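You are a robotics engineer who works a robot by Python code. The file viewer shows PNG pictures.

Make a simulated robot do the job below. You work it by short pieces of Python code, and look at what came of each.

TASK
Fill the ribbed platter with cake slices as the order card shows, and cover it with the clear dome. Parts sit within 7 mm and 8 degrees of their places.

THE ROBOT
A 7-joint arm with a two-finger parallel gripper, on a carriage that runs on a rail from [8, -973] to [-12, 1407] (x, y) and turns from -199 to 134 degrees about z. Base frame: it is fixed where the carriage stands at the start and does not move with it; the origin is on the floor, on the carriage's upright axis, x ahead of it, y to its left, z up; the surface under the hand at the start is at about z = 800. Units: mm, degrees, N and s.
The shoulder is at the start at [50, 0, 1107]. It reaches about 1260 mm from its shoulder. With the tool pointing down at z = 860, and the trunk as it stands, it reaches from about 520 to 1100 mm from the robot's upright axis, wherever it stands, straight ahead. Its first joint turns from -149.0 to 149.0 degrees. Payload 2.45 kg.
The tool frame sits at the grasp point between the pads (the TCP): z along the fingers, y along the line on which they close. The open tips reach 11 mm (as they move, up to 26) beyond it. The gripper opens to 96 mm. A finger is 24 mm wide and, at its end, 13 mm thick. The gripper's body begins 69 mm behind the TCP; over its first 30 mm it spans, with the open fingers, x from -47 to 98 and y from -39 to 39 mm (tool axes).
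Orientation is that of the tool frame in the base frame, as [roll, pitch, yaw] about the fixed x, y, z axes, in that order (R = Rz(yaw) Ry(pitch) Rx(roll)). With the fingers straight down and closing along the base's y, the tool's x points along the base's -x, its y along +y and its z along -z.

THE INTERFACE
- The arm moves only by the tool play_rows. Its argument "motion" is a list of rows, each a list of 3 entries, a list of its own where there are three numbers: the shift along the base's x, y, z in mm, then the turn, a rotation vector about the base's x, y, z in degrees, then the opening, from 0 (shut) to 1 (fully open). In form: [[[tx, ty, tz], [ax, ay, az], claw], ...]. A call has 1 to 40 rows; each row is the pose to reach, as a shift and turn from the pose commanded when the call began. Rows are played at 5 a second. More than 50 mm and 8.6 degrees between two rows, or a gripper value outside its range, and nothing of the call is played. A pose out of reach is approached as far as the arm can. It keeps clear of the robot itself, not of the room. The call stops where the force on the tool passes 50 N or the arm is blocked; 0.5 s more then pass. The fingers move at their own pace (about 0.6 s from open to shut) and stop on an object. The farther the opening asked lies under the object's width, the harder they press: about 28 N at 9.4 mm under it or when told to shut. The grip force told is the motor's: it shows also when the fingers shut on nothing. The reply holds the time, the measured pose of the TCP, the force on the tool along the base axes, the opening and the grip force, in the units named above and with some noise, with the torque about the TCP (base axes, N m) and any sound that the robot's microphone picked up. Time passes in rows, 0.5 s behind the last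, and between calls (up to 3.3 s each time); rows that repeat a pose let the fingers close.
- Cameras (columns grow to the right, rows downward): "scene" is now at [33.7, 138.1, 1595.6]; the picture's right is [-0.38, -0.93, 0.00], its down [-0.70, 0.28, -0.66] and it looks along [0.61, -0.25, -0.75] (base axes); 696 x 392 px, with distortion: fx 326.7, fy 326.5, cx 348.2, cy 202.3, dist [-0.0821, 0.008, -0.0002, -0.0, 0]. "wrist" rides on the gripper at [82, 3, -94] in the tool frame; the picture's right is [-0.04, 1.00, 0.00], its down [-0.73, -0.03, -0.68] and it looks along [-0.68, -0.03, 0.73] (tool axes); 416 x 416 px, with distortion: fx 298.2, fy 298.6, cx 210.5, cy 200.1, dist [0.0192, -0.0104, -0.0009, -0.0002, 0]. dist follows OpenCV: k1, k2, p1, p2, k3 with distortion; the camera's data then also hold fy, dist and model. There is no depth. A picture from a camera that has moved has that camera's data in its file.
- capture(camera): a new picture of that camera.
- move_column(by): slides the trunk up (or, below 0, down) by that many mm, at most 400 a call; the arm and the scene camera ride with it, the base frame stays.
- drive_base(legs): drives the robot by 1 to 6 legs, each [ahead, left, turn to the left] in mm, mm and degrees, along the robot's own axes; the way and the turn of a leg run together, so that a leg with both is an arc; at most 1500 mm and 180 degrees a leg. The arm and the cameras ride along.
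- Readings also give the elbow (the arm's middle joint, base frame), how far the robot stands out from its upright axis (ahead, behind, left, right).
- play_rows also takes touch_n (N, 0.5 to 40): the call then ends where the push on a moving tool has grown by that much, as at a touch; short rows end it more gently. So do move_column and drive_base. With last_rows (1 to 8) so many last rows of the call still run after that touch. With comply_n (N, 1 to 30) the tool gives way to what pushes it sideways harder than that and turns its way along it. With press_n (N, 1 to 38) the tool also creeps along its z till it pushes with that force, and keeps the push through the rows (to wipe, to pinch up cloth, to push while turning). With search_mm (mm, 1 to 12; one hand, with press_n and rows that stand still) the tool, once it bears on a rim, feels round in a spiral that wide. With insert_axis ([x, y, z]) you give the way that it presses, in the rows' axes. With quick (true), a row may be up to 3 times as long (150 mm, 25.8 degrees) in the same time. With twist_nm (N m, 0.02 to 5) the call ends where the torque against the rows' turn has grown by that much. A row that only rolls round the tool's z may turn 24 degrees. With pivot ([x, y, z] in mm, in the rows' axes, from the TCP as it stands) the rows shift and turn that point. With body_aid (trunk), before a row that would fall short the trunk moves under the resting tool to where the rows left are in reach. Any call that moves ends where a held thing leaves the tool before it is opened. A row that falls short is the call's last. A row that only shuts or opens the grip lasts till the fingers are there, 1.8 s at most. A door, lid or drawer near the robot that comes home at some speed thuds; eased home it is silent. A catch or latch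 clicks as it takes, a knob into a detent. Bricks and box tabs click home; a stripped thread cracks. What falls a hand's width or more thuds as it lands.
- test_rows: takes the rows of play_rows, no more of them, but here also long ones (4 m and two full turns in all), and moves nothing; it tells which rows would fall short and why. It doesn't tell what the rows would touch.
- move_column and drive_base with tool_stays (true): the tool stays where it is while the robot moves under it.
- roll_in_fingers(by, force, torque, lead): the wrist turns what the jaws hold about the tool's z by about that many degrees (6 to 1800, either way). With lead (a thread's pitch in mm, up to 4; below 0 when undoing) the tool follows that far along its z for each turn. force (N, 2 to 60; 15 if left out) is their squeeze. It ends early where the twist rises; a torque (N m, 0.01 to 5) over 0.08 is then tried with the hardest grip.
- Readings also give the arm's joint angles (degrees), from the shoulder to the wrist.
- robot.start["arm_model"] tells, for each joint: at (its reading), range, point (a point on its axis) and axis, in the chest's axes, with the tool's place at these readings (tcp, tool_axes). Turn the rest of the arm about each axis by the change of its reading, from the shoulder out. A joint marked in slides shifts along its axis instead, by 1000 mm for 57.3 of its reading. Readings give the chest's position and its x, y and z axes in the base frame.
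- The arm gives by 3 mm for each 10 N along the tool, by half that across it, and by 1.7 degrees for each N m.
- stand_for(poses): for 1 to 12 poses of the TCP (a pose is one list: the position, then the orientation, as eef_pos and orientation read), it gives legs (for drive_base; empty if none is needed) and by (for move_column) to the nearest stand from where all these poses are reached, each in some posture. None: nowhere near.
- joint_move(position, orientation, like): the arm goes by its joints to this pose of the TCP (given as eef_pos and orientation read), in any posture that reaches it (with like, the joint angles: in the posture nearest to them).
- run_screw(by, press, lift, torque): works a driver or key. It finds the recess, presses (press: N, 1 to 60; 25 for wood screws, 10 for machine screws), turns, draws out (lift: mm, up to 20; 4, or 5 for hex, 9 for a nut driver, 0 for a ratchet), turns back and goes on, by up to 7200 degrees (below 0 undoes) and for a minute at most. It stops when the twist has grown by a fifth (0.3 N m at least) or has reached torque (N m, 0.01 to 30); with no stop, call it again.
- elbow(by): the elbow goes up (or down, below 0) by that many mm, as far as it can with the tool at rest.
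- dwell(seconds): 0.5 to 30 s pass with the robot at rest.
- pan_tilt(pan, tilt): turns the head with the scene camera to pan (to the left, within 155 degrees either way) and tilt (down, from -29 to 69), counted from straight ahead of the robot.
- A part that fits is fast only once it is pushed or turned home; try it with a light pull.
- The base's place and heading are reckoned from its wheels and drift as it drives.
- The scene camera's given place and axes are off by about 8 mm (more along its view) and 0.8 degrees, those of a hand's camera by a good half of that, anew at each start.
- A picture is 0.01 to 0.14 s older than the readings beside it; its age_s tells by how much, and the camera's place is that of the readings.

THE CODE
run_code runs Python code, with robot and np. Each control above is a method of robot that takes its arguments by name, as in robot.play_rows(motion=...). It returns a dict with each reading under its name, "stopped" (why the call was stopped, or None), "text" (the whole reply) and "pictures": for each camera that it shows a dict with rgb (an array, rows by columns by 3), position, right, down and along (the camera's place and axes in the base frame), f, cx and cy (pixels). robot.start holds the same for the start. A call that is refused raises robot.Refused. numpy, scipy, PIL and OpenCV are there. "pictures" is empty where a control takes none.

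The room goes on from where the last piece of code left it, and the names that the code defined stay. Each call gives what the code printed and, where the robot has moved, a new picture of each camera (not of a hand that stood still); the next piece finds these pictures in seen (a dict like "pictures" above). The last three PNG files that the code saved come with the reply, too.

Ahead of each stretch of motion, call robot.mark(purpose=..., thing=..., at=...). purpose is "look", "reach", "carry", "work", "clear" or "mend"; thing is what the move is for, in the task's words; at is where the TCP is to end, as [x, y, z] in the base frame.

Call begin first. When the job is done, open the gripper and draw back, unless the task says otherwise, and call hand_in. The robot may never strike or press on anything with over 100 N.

Request:
begin()

```text
The code runs in /workdir/runs/start0.
time: 0.0
eef_pos: [761.0, 12.3, 1046.2]
orientation: [-180.0, 0.0, -180.0]
wrist_force: [0.1, -0.6, -0.4]
moment: [0.0, 0.02, 0.01]
grip_width: 96.4
grasp_force: 0.2
joint angles: [-1.0, 102.3, 10.0, 5.3, 0.0, -102.3, 1.0]
elbow: [660.3, 11.4, 1240.6]
trunk travel left (down, up): [-612.0, 98.0]
robot x, y, heading: [0.1, 2.5, 0.2]
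stands out: [808.0, 267.0, 1618.0, 1184.0]
chest position: [0.2, -1.1, 1107.2]
chest axes: [[1.0, 0.0, 0.0], [0.0, 1.0, 0.0], [0.0, 0.0, 1.0]]
head pan, tilt: [-22.1, 48.9]
at 0 s; pictures: scene, wrist
```

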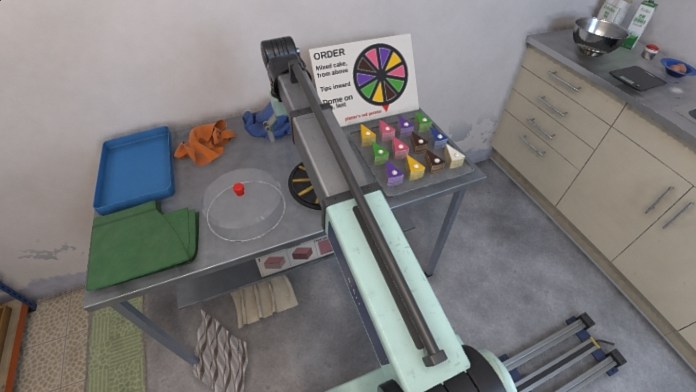

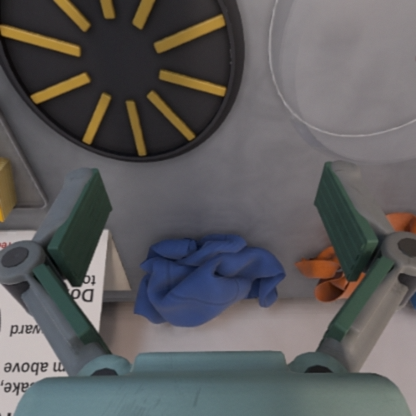

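```python
from PIL import Image
import cv2, json
print(robot.start.keys())
for k,v in robot.start.items():
    if k not in('pictures',): print(k,v)
P=robot.start['pictures']
for c in P:
    print({k:v for k,v in P[c].items() if k!='rgb'})
im=Image.fromarray(P['scene']['rgb'])
im.crop((290,20,490,220)).resize((1200,1200),Image.BICUBIC).save('a.png')
im.resize((1392,784),Image.BICUBIC).save('b.png')
```

```text
dict_keys(['stopped', 'text', 'time', 'eef_pos', 'orientation', 'wrist_force', 'moment', 'grip_width', 'grasp_force', 'joint angles', 'elbow', 'trunk travel left (down, up)', 'robot x, y, heading', 'stands out', 'chest position', 'chest axes', 'head pan, tilt', 'pictures', 'arm_model'])
stopped None
text time: 0.0
eef_pos: [761.0, 12.3, 1046.2]
orientation: [-180.0, 0.0, -180.0]
wrist_force: [0.1, -0.6, -0.4]
moment: [0.0, 0.02, 0.01]
grip_width: 96.4
grasp_force: 0.2
joint angles: [-1.0, 102.3, 10.0, 5.3, 0.0, -102.3, 1.0]
elbow: [660.3, 11.4, 1240.6]
trunk travel left (down, up): [-612.0, 98.0]
robot x, y, heading: [0.1, 2.5, 0.2]
stands out: [808.0, 267.0, 1618.0, 1184.0]
chest position: [0.2, -1.1, 1107.2]
chest axes: [[1.0, 0.0, 0.0], [0.0, 1.0, 0.0], [0.0, 0.0, 1.0]]
head pan, tilt: [-22.1, 48.9]
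time 0.0
eef_pos [761.0, 12.3, 1046.2]
orientation [-180.0, 0.0, -180.0]
wrist_force [0.1, -0.6, -0.4]
moment [0.0, 0.02, 0.01]
grip_width 96.4
grasp_force 0.2
joint angles [-1.0, 102.3, 10.0, 5.3, 0.0, -102.3, 1.0]
elbow [660.3, 11.4, 1240.6]
trunk travel left (down, up) [-612.0, 98.0]
robot x, y, heading [0.1, 2.5, 0.2]
stands out [808.0, 267.0, 1618.0, 1184.0]
chest position [0.2, -1.1, 1107.2]
chest axes [[1.0, 0.0, 0.0], [0.0, 1.0, 0.0], [0.0, 0.0, 1.0]]
head pan, tilt [-22.1, 48.9]
arm_model {'at': [-0.99, 102.33, 10.01, 5.33, -0.01, -102.32, 0.99], 'range': [[-147.0, 147.0], [38.0, 138.0], [0.0, 17.0], [0.0, 17.0], [-164.0, 164.0], [-115.0, 115.0], [-172.0, 172.0]], 'point': [[50.0, 0.0, -130.0], [50.0, 0.0, 0.0], [552.8, 8.7, 109.9], [663.2, 10.6, 134.0], [663.2, 10.6, 134.0], [760.9, 12.3, 155.4], [760.9, 12.3, 90.4]], 'axis': [[0.0, 0.0, -1.0], [0.0172, -0.9999, 0.0], [0.9768, 0.0169, 0.2135], [0.9768, 0.0169, 0.2135], [0.9768, 0.0169, 0.2135], [0.0172, -0.9999, 0.0001], [0.0001, -0.0001, -1.0]], 'slides': [False, False, True, True, False, False, False], 'tcp': [760.9, 12.2, -61.2], 'tool_axes': [[-1.0, 0.0, -0.0001], [0.0, 1.0, -0.0001], [0.0001, -0.0001, -1.0]]}
{'position': array([  33.7,  138.1, 1595.6]), 'right': array([-0.376 , -0.9266,  0.    ]), 'down': array([-0.698 ,  0.2832, -0.6577]), 'along': array([ 0.6095, -0.2473, -0.7533]), 'f': 326.7, 'cx': 348.2, 'cy': 202.3, 'fy': 326.5, 'dist': array([-0.0821,  0.008 , -0.0002, -0.    ,  0.    ]), 'model': 'radial', 'age_s': 0.029}
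{'position': array([ 678.3,   14.9, 1138.9]), 'right': array([ 3.950e-02,  9.992e-01, -4.000e-04]), 'down': array([ 0.7323, -0.0287,  0.6803]), 'along': array([ 0.6798, -0.0272, -0.7329]), 'f': 298.2, 'cx': 210.5, 'cy': 200.1, 'fy': 298.6, 'dist': array([ 0.0192, -0.0104, -0.0009, -0.0002,  0.    ]), 'model': 'radial', 'age_s': 0.019}
at 0 s; pictures: a.png, b.png
```

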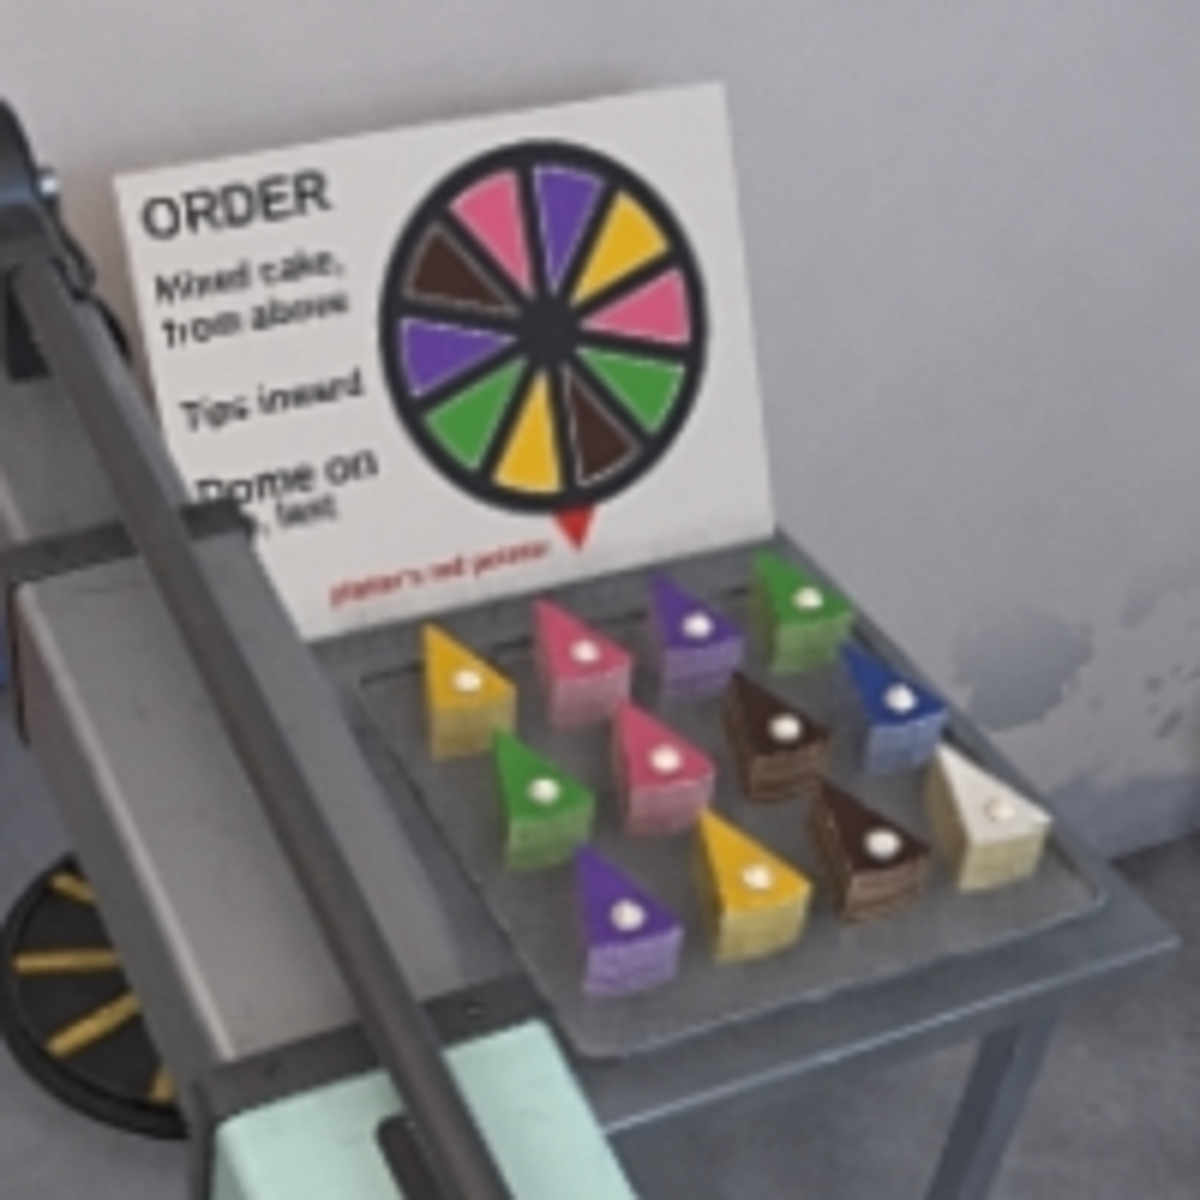

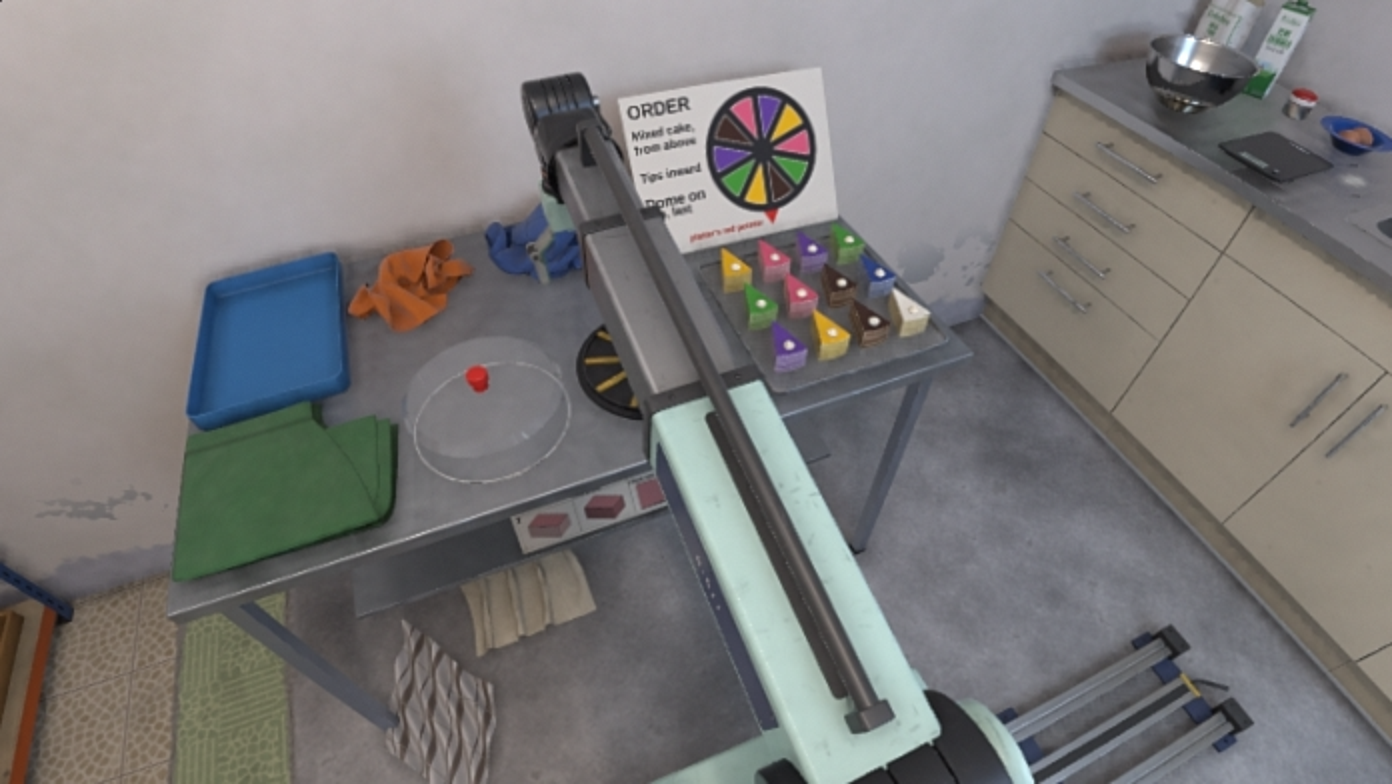

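```python
from scipy.spatial.transform import Rotation as Rot
def K_of(p): return np.array([[p['f'],0,p['cx']],[0,p.get('fy',p['f']),p['cy']],[0,0,1.]])
def Rc(p): return np.array([p['right'],p['down'],p['along']])
def ray(p,uv):
    uv=np.atleast_2d(np.array(uv,float))
    n=cv2.undistortPoints(uv.reshape(-1,1,2),K_of(p),np.array(p['dist'],float)).reshape(-1,2)
    d=np.c_[n,np.ones(len(n))]@Rc(p)
    return d/np.linalg.norm(d,axis=1,keepdims=True)
def onz(p,uv,z):
    d=ray(p,uv); o=np.array(p['position'],float)
    return o+d*((z-o[2])/d[:,2])[:,None]
def proj(p,X):
    X=np.atleast_2d(np.array(X,float)); c=(X-np.array(p['position']))@Rc(p).T
    uv,_=cv2.projectPoints(c.reshape(-1,1,3),np.zeros(3),np.zeros(3),K_of(p),np.array(p['dist'],float))
    return uv.reshape(-1,2)
def avg(cam,n=6):
    ps=[robot.capture(camera=cam)['pictures'][cam] for _ in range(n)]
    p=dict(ps[-1]); p['rgb']=np.mean([q['rgb'].astype(float) for q in ps],0).round().astype(np.uint8)
    for k in('position','right','down','along'): p[k]=np.mean([q[k] for q in ps],0)
    return p
def crop(p,box,s,name,pts=None):
    rgb=p['rgb'] if isinstance(p,dict) else p
    x0,y0,x1,y1=box
    a=cv2.resize(rgb[y0:y1,x0:x1],None,fx=s,fy=s,interpolation=cv2.INTER_CUBIC).copy()
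    if pts is not None:
        for u,v in pts: cv2.circle(a,(int(round((u-x0+.5)*s-.5)),int(round((v-y0+.5)*s-.5))),2,(255,0,0),-1)
    Image.fromarray(a).save(name); return a
def ortho(p,z,xr,yr,s,name=None,grid=20):
    # picture up = +x, left = +y
    xs=np.arange(xr[1],xr[0],-1/s); ys=np.arange(yr[1],yr[0],-1/s)
    Y,X=np.meshgrid(ys,xs)
    W=np.c_[X.ravel(),Y.ravel(),np.full(X.size,z)]
    c=(W-np.array(p['position']))@Rc(p).T
    x=c[:,0]/c[:,2]; y=c[:,1]/c[:,2]; k1,k2,p1,p2,k3=p['dist']; r2=x*x+y*y
    f=1+k1*r2+k2*r2*r2
    u=(x*f+2*p1*x*y+p2*(r2+2*x*x))*p['f']+p['cx']; v=(y*f+p1*(r2+2*y*y)+2*p2*x*y)*p['fy']+p['cy']
    u[(c[:,2]<=0)|(r2>3)]=-10
    a=cv2.remap(p['rgb'],u.reshape(X.shape).astype(np.float32),v.reshape(X.shape).astype(np.float32),cv2.INTER_CUBIC)
    if name:
        b=a.copy()
        if grid:
            for gx in range(int(np.ceil(xr[0]/grid))*grid,int(xr[1]),grid):
                r=int(round((xr[1]-gx)*s)); cv2.line(b,(0,r),(8,r),(0,255,255),1); cv2.putText(b,str(gx),(10,r+4),0,.4,(0,255,255),1)
                for gy in range(int(np.ceil(yr[0]/grid))*grid,int(yr[1]),grid):
                    cv2.circle(b,(int(round((yr[1]-gy)*s)),r),1,(0,255,255),-1)
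            for gy in range(int(np.ceil(yr[0]/grid))*grid,int(yr[1]),grid):
                cc=int(round((yr[1]-gy)*s)); cv2.line(b,(cc,0),(cc,8),(0,255,255),1); cv2.putText(b,str(gy),(cc-14,20),0,.4,(0,255,255),1)
        Image.fromarray(b).save(name)
    return a
S0=avg('scene',8); W0=avg('wrist',8)
print(S0['position'],W0['position'])
ortho(S0,800,(480,1000),(-620,400),1.5,'a.png',40)
ortho(W0,800,(640,1050),(-260,260),2.5,'b.png')
crop(S0,(230,220,360,290),9,'c.png');
```

```text
[  33.7  138.1 1595.6] [ 678.3   14.9 1138.9]
at 0 s; pictures: a.png, b.png, c.png
```

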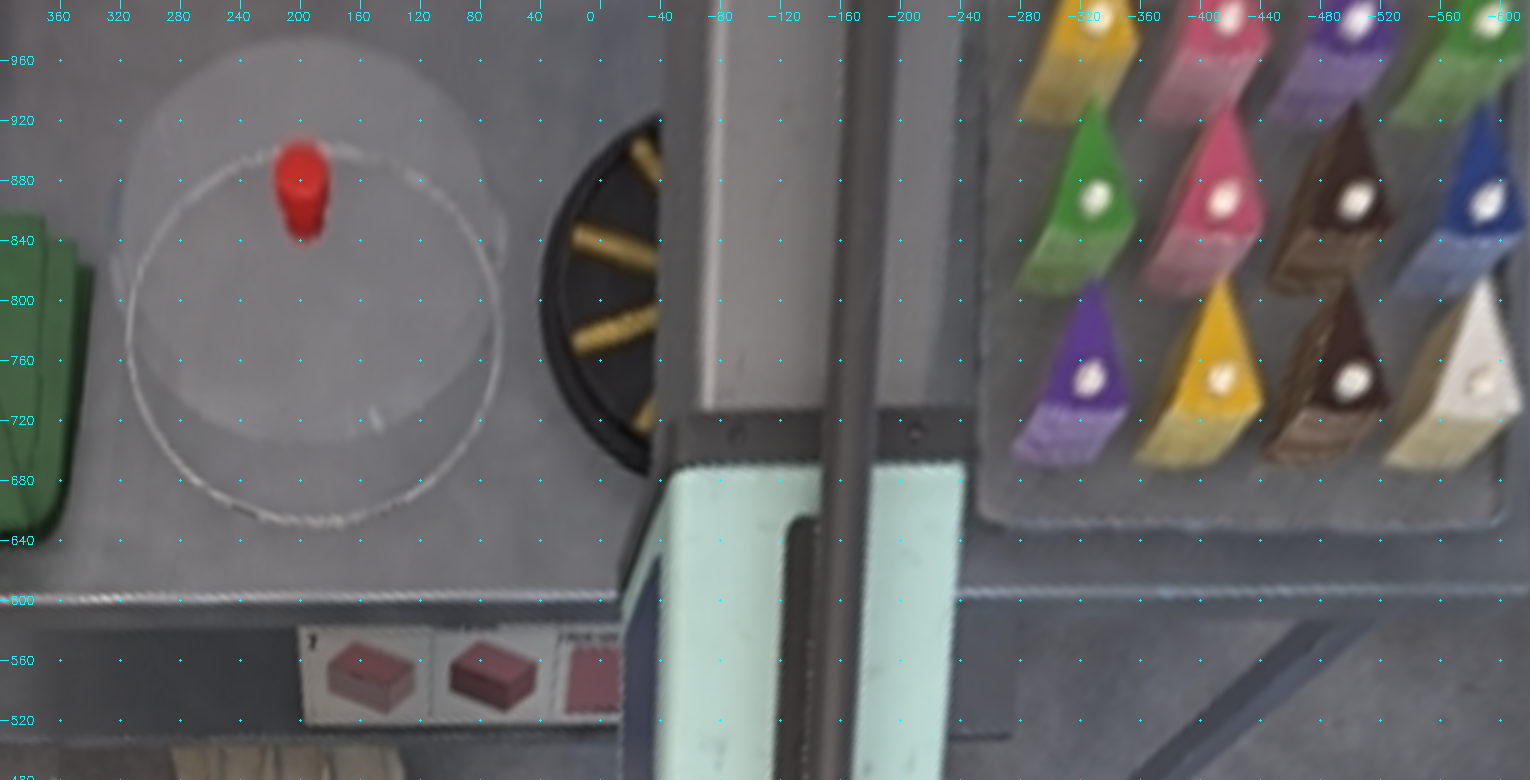

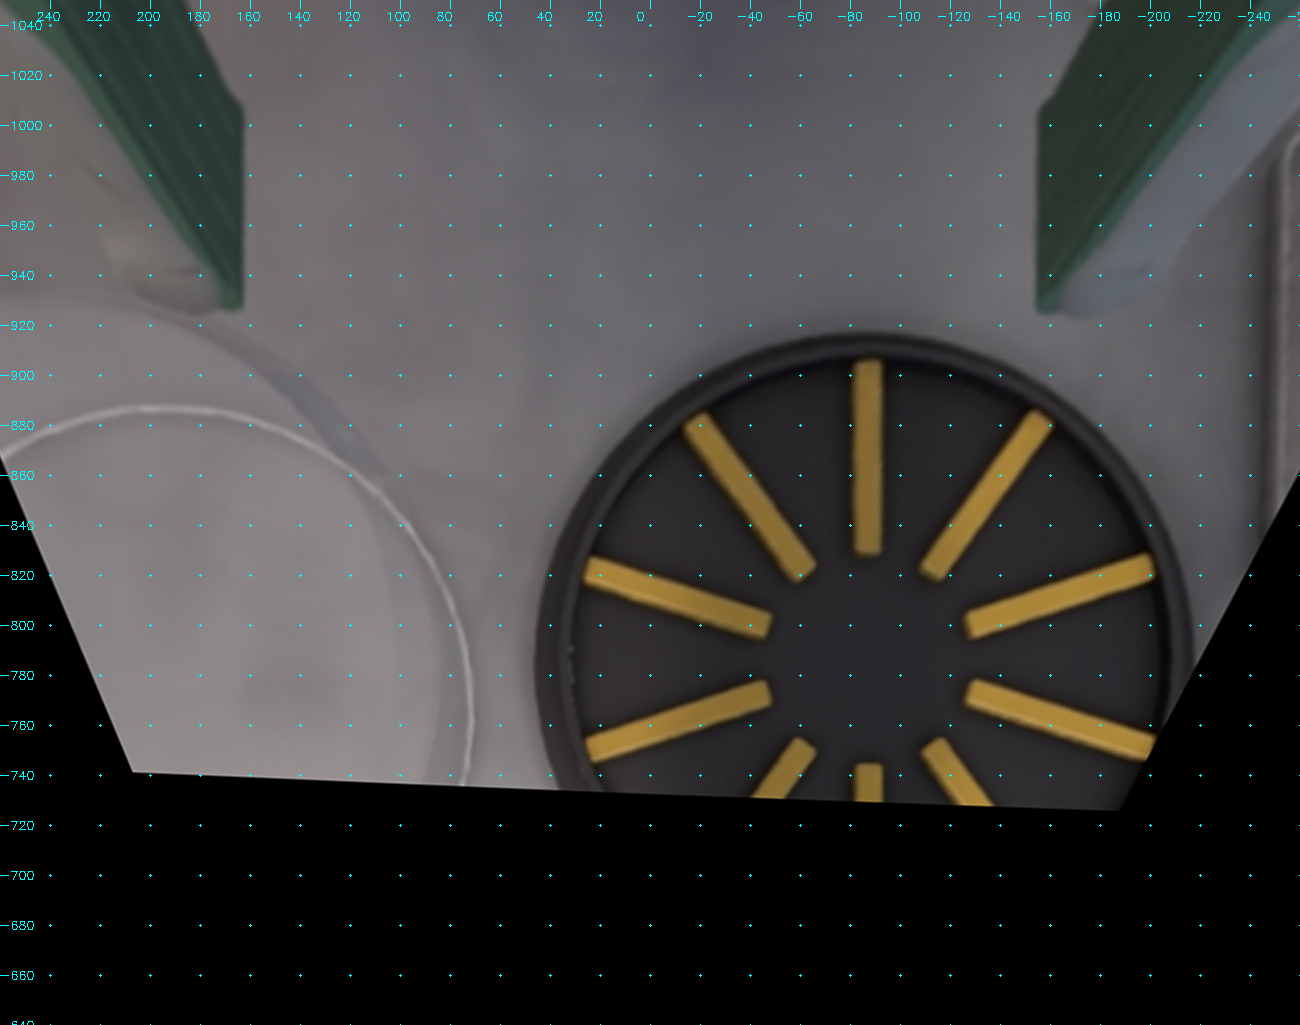

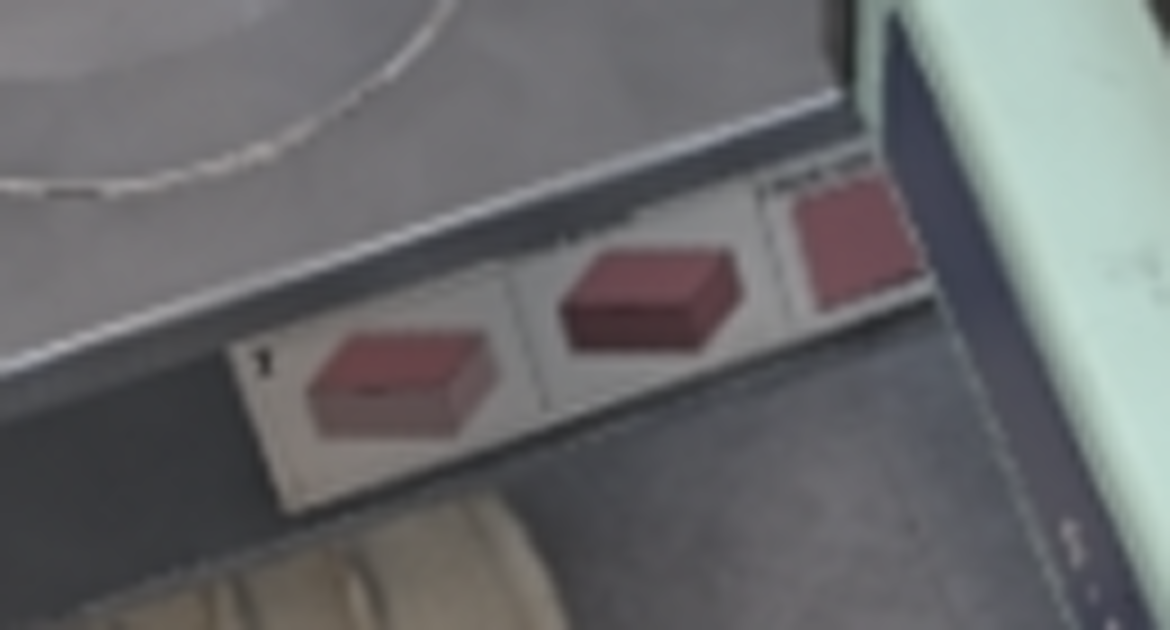

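```python
crop(S0,(350,100,480,200),10,'a.png');
ortho(S0,845,(620,1020),(-620,-240),3,'b.png')
src=np.float32([[115,178],[724,83],[776,531],[303,640]])/6+np.float32([290,20])-0.5
M=cv2.getPerspectiveTransform(src.astype(np.float32),np.float32([[0,0],[1000,0],[1000,760],[0,760]]))
Image.fromarray(cv2.warpPerspective(S0['rgb'],M,(1000,760),flags=cv2.INTER_CUBIC)).save('c.png')
print(onz(S0,src[2:],800))
```

```text
[[1069.92776165 -616.60141168  800.        ]
 [1072.5170654  -247.26854933  800.        ]]
at 0 s; pictures: a.png, b.png, c.png
```

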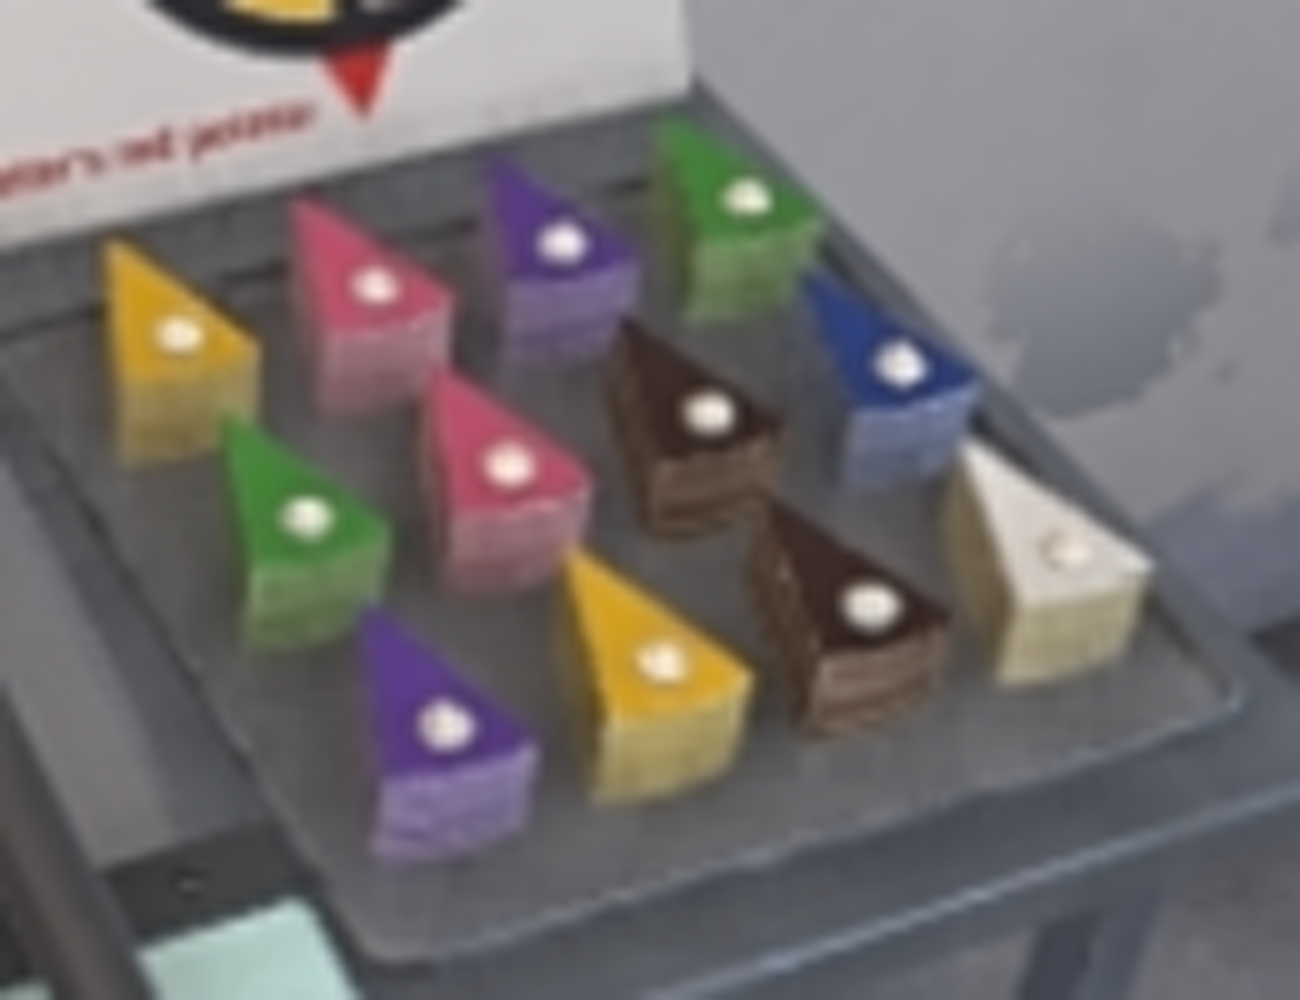

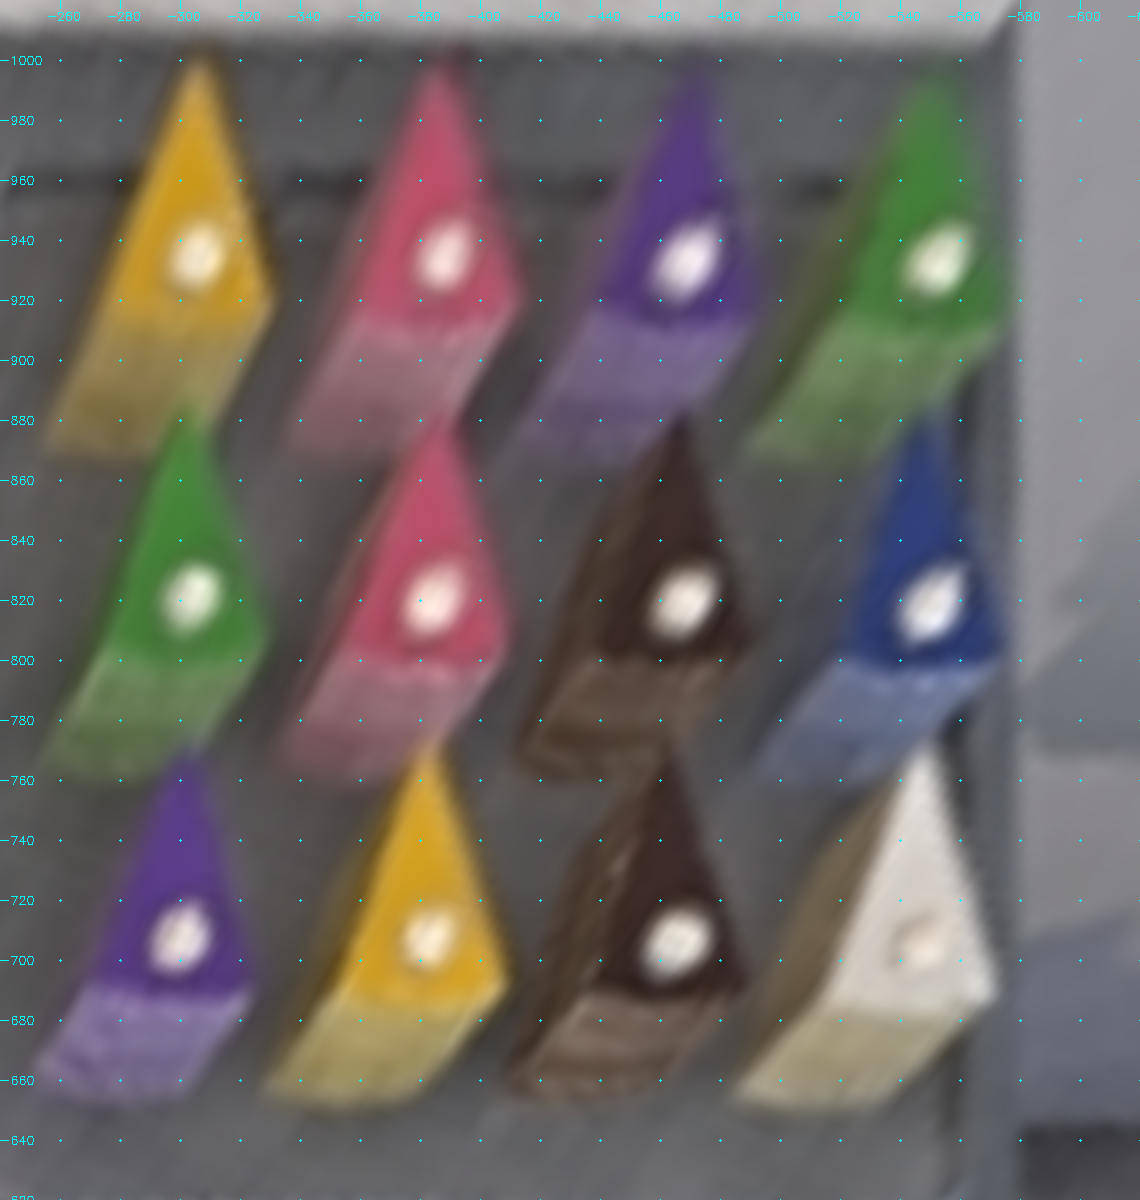

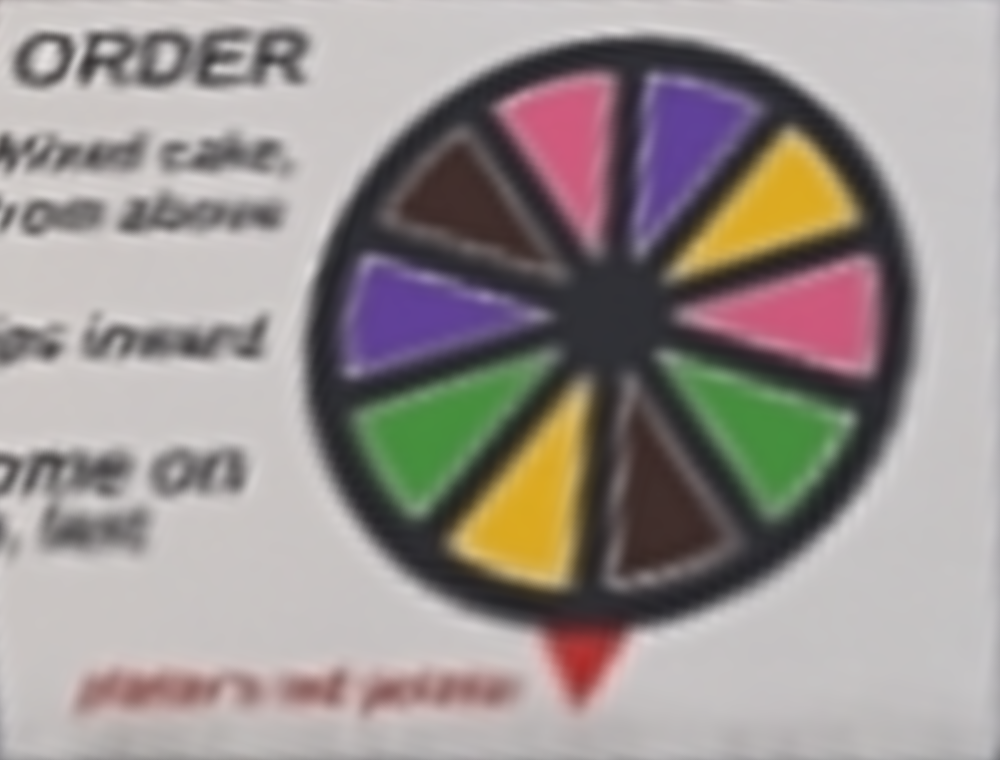

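```python
def Rpsi(psi): return Rot.from_euler('z',psi,degrees=True)*Rot.from_euler('xyz',[180,0,180],degrees=True)
def ori(psi): return Rpsi(psi).as_euler('xyz',degrees=True).round(2).tolist()
for p in ([943,-545,850],[955,-550,850],[955,-550,930],[935,-540,850]):
    r=robot.stand_for(poses=[p+ori(-90),[770,190,900]+ori(0),[725,-300,850]+ori(-90)])
    print(p,r.get('text'))
    r=robot.test_rows(motion=[[(np.array(p)-[761,12.3,1046.2]).tolist(),[0,0,-90],1]])
    print(r.get('text'))
crop(W0,(0,140,416,416),3,'a.png');
```

```text
[943, -545, 850] legs: [[1.8, -216.7, 0.0]]
by: 0.0
every row is in reach
[955, -550, 850] legs: [[1.8, -216.7, 0.0]]
by: 0.0
would fall short: row 1 (row 1: joint 3, 4 at its end (1 is at the shoulder); short by 9.0 mm and 1.0 degrees; no clear posture reaches the last pose from here; it does with the tool turned by [-21.0, -21.0, 0.0] degrees about the base axes; with body_aid the robot looks for a place from which the rows are in reach)
[955, -550, 930] legs: [[1.8, -216.7, 0.0]]
by: 0.0
would fall short: row 1 (row 1: joint 3, 4 at its end (1 is at the shoulder); short by 8.0 mm and 1.0 degrees; no clear posture reaches the last pose from here; it does with the tool turned by [-21.0, -21.0, 0.0] degrees about the base axes; with body_aid the robot looks for a place from which the rows are in reach)
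[935, -540, 850] legs: [[1.8, -216.7, 0.0]]
by: 0.0
every row is in reach
at 0 s; pictures: scene, wrist, a.png
```

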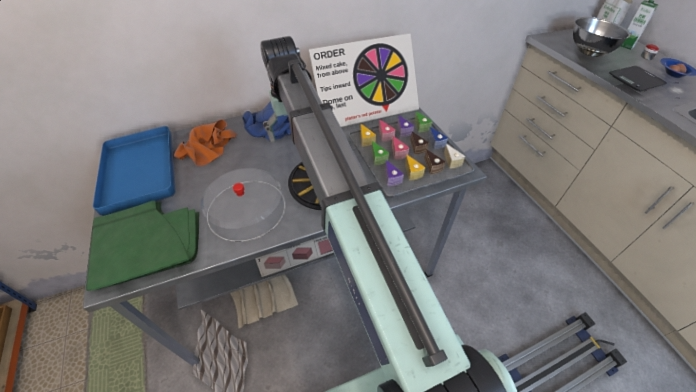

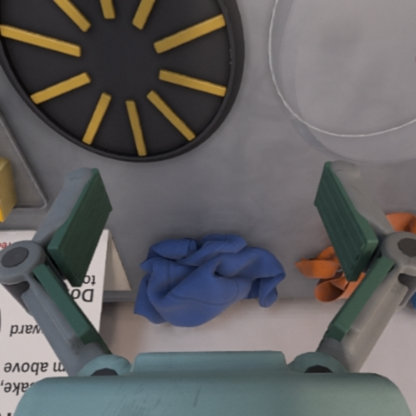

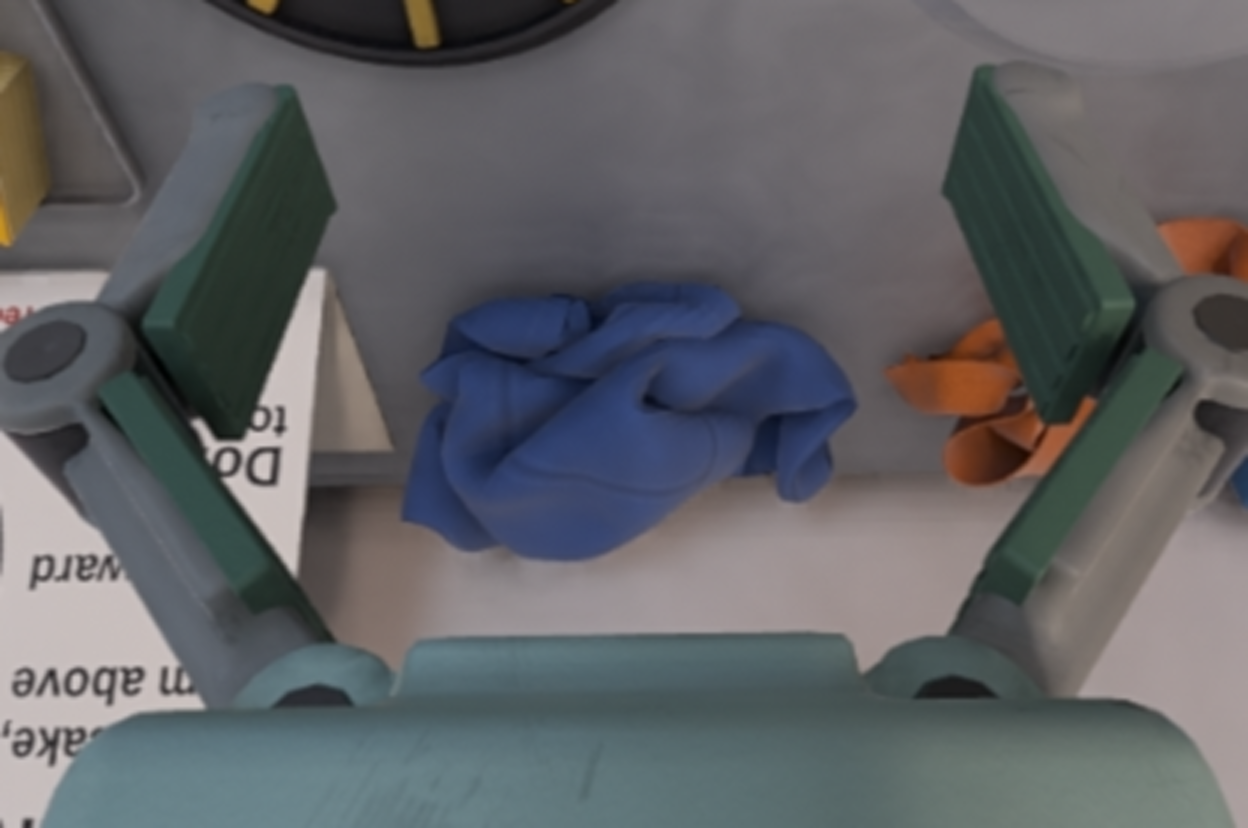

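```python
LOG=[]
def tool_R(r): return Rot.from_euler('xyz',r['orientation'],degrees=True)
def snap(tag,n=5,cams=('wrist','scene')):
    out={'tag':tag}; rs=[]
    for cam in cams:
        rr=[robot.capture(camera=cam) for _ in range(n)]; rs+=rr
        ps=[r['pictures'][cam] for r in rr]
        p=dict(ps[-1]); p['rgb']=np.mean([q['rgb'].astype(float) for q in ps],0).round().astype(np.uint8)
        for k in('position','right','down','along'): p[k]=np.mean([q[k] for q in ps],0)
        out[cam]=p
    out['r']=rs[-1]
    LOG.append(out); return out
s0=snap('start'); print(s0['r']['text'])
robot.mark(purpose='reach',thing='purple cake slice',at=[763,-204,1046])
r=robot.drive_base(legs=[[1.8,-216.7,0]])
print(r['text'])
s1=snap('driven'); print(s1['r']['text'])
ortho(s1['scene'],800,(600,1040),(-620,340),1.5,'a.png',40);
crop(s1['wrist'],(0,0,416,416),3,'b.png');
```

```text
taken
time: 2.0
eef_pos: [762.2, -204.0, 1045.3]
orientation: [-180.0, 0.0, -180.0]
wrist_force: [0.4, 0.5, 0.0]
moment: [-0.01, 0.01, 0.0]
grip_width: 96.4
grasp_force: 0.1
joint angles: [-1.0, 102.3, 10.0, 5.3, 0.0, -102.3, 1.0]
elbow: [664.0, -206.8, 1241.1]
trunk travel left (down, up): [-612.0, 98.0]
robot x, y, heading: [-1.3, -213.6, 0.3]
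stands out: [808.0, 267.0, 1834.0, 968.0]
chest position: [2.2, -216.2, 1106.4]
chest axes: [[1.0, -0.0001, 0.0001], [0.0001, 1.0, -0.0001], [-0.0001, 0.0001, 1.0]]
head pan, tilt: [-22.1, 48.9]
taken
at 2 s; pictures: scene, wrist, a.png, b.png
```

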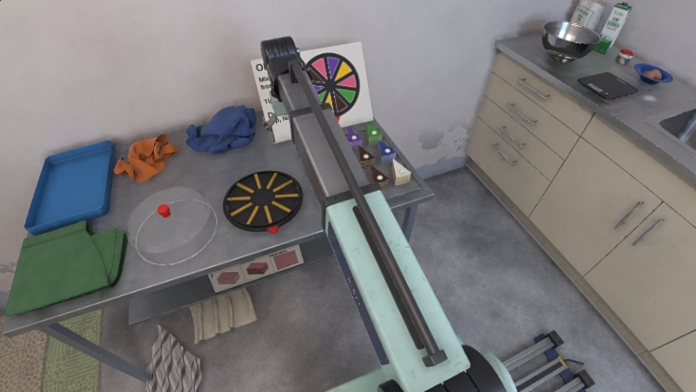

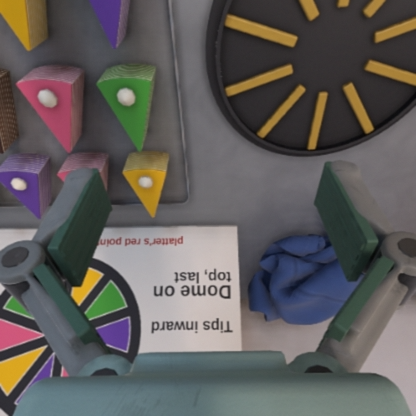

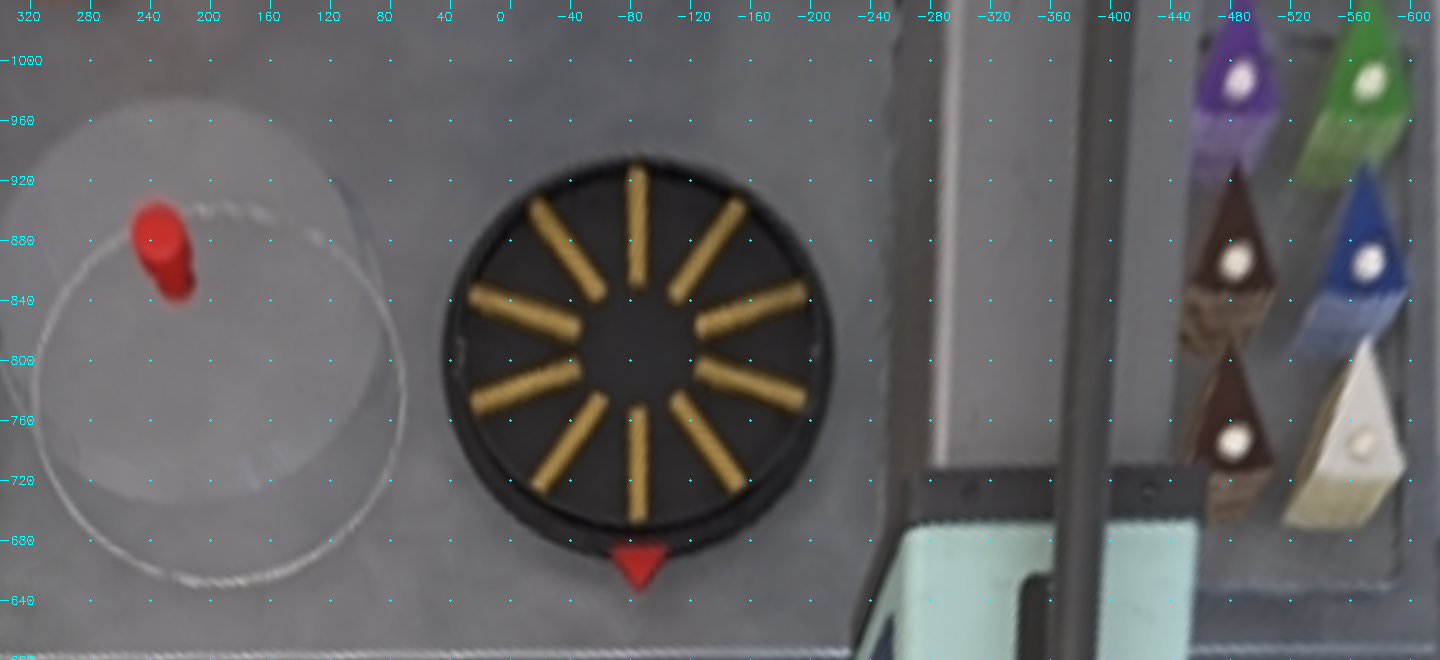

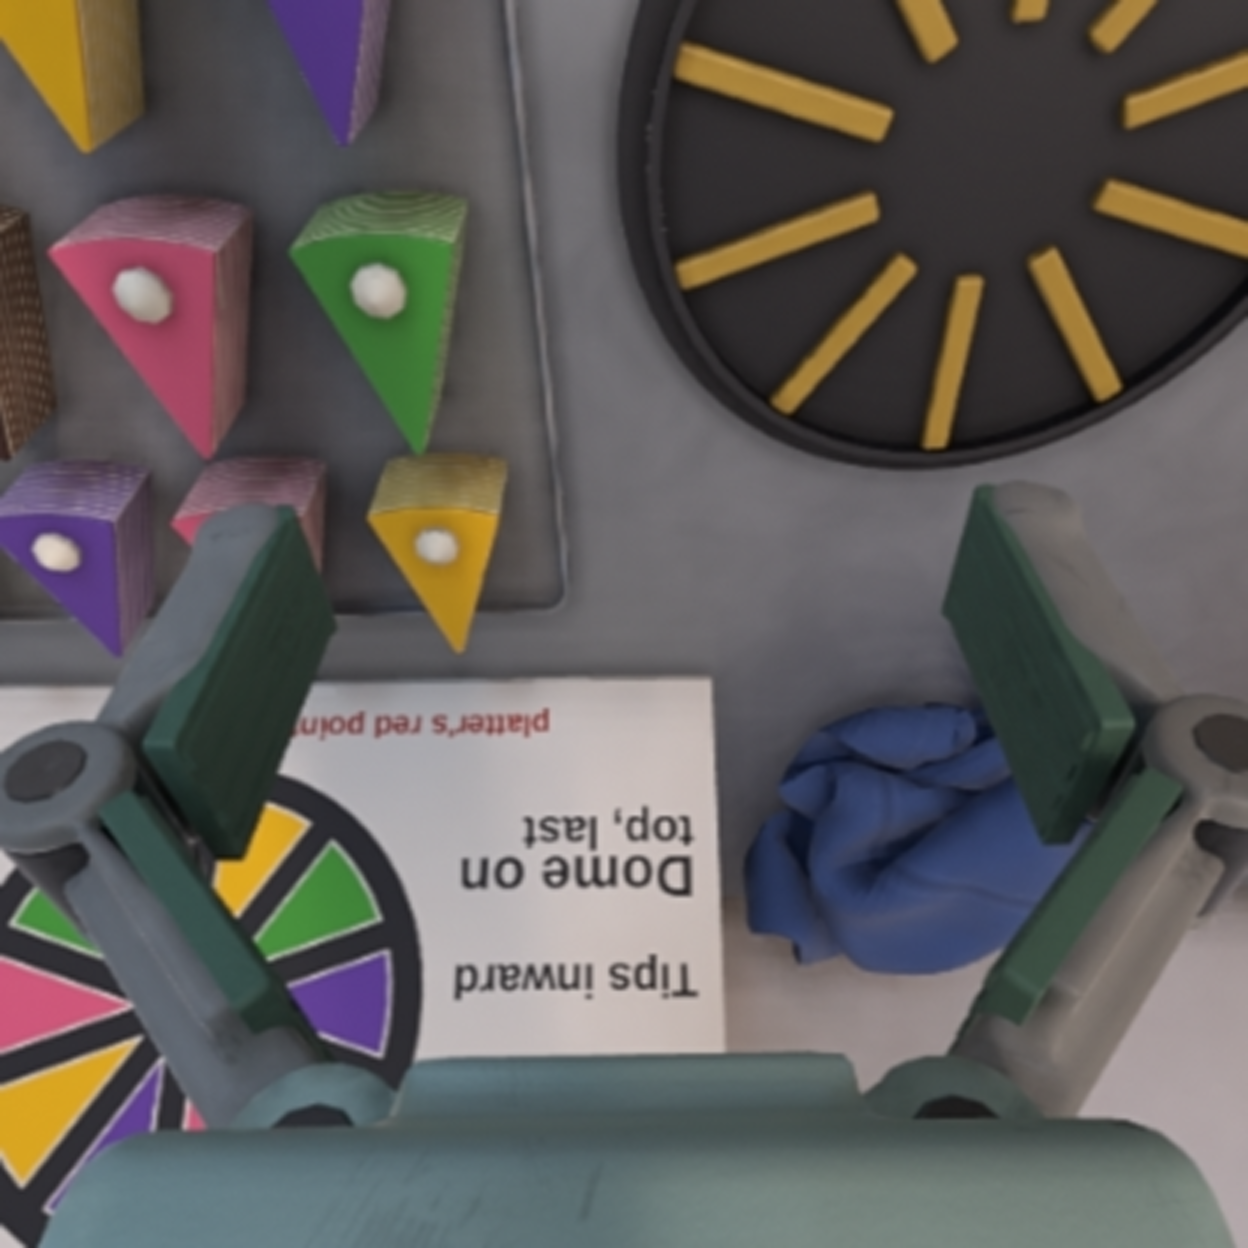

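```python
w0,w1=s0['wrist'],s1['wrist']
def tri(obs):
    A=np.zeros((3,3));b=np.zeros(3)
    for p,uv in obs:
        d=ray(p,uv)[0];M=np.eye(3)-np.outer(d,d);A+=M;b+=M@p['position']
    X=np.linalg.solve(A,b); return X,[np.round(proj(p,X)[0]-uv,1) for p,uv in obs]
print(s0['r']['text'])
print(w1['position'],Rc(w1), w0['position'],Rc(w0))
for i in range(3):
    r=robot.capture(camera='wrist'); print(r.keys(), r['pictures']['wrist']['position'])
R0=Rpsi(0).as_matrix(); T0=np.array([761.0,12.3,1046.2])
print('cam in tool',R0.T@(w0['position']-T0), R0.T@(w1['position']-np.array([762.2,-204,1045.3])))
pts=[[x,y,z] for x in(-12,12) for y in(-48.2,48.2) for z in(11,-27)]
uv=proj(w0,T0+np.array(pts)@R0.T); print(np.c_[pts,uv].round(1))
crop(w0,(30,150,150,300),8,'a.png',uv);crop(w0,(290,150,410,300),8,'b.png',uv);
crop(w1,(0,40,190,230),6,'c.png');
```

```text
taken
[ 681.  -198.2 1140.5] [[ 0.0398  0.9992  0.0019]
 [ 0.7339 -0.0305  0.6785]
 [ 0.6781 -0.0256 -0.7345]] [ 678.3   14.9 1138.9] [[ 3.950e-02  9.992e-01 -4.000e-04]
 [ 7.323e-01 -2.870e-02  6.803e-01]
 [ 6.798e-01 -2.720e-02 -7.329e-01]]
dict_keys(['stopped', 'text', 'taken', 'pictures']) [ 681.  -198.2 1140.5]
dict_keys(['stopped', 'text', 'taken', 'pictures']) [ 681.  -198.2 1140.5]
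dict_keys(['stopped', 'text', 'taken', 'pictures']) [ 681.  -198.2 1140.5]
cam in tool [ 82.7   2.6 -92.7] [ 81.2   5.8 -95.2]
[[-12.  -48.2  11.  111.5 200.6]
 [-12.  -48.2 -27.   87.  268.7]
 [-12.   48.2  11.  316.5 194.7]
 [-12.   48.2 -27.  343.1 262.9]
 [ 12.  -48.2  11.   96.2 158.7]
 [ 12.  -48.2 -27.   63.4 226.3]
 [ 12.   48.2  11.  328.4 151.1]
 [ 12.   48.2 -27.  363.  218.2]]
at 2 s; pictures: a.png, b.png, c.png
```

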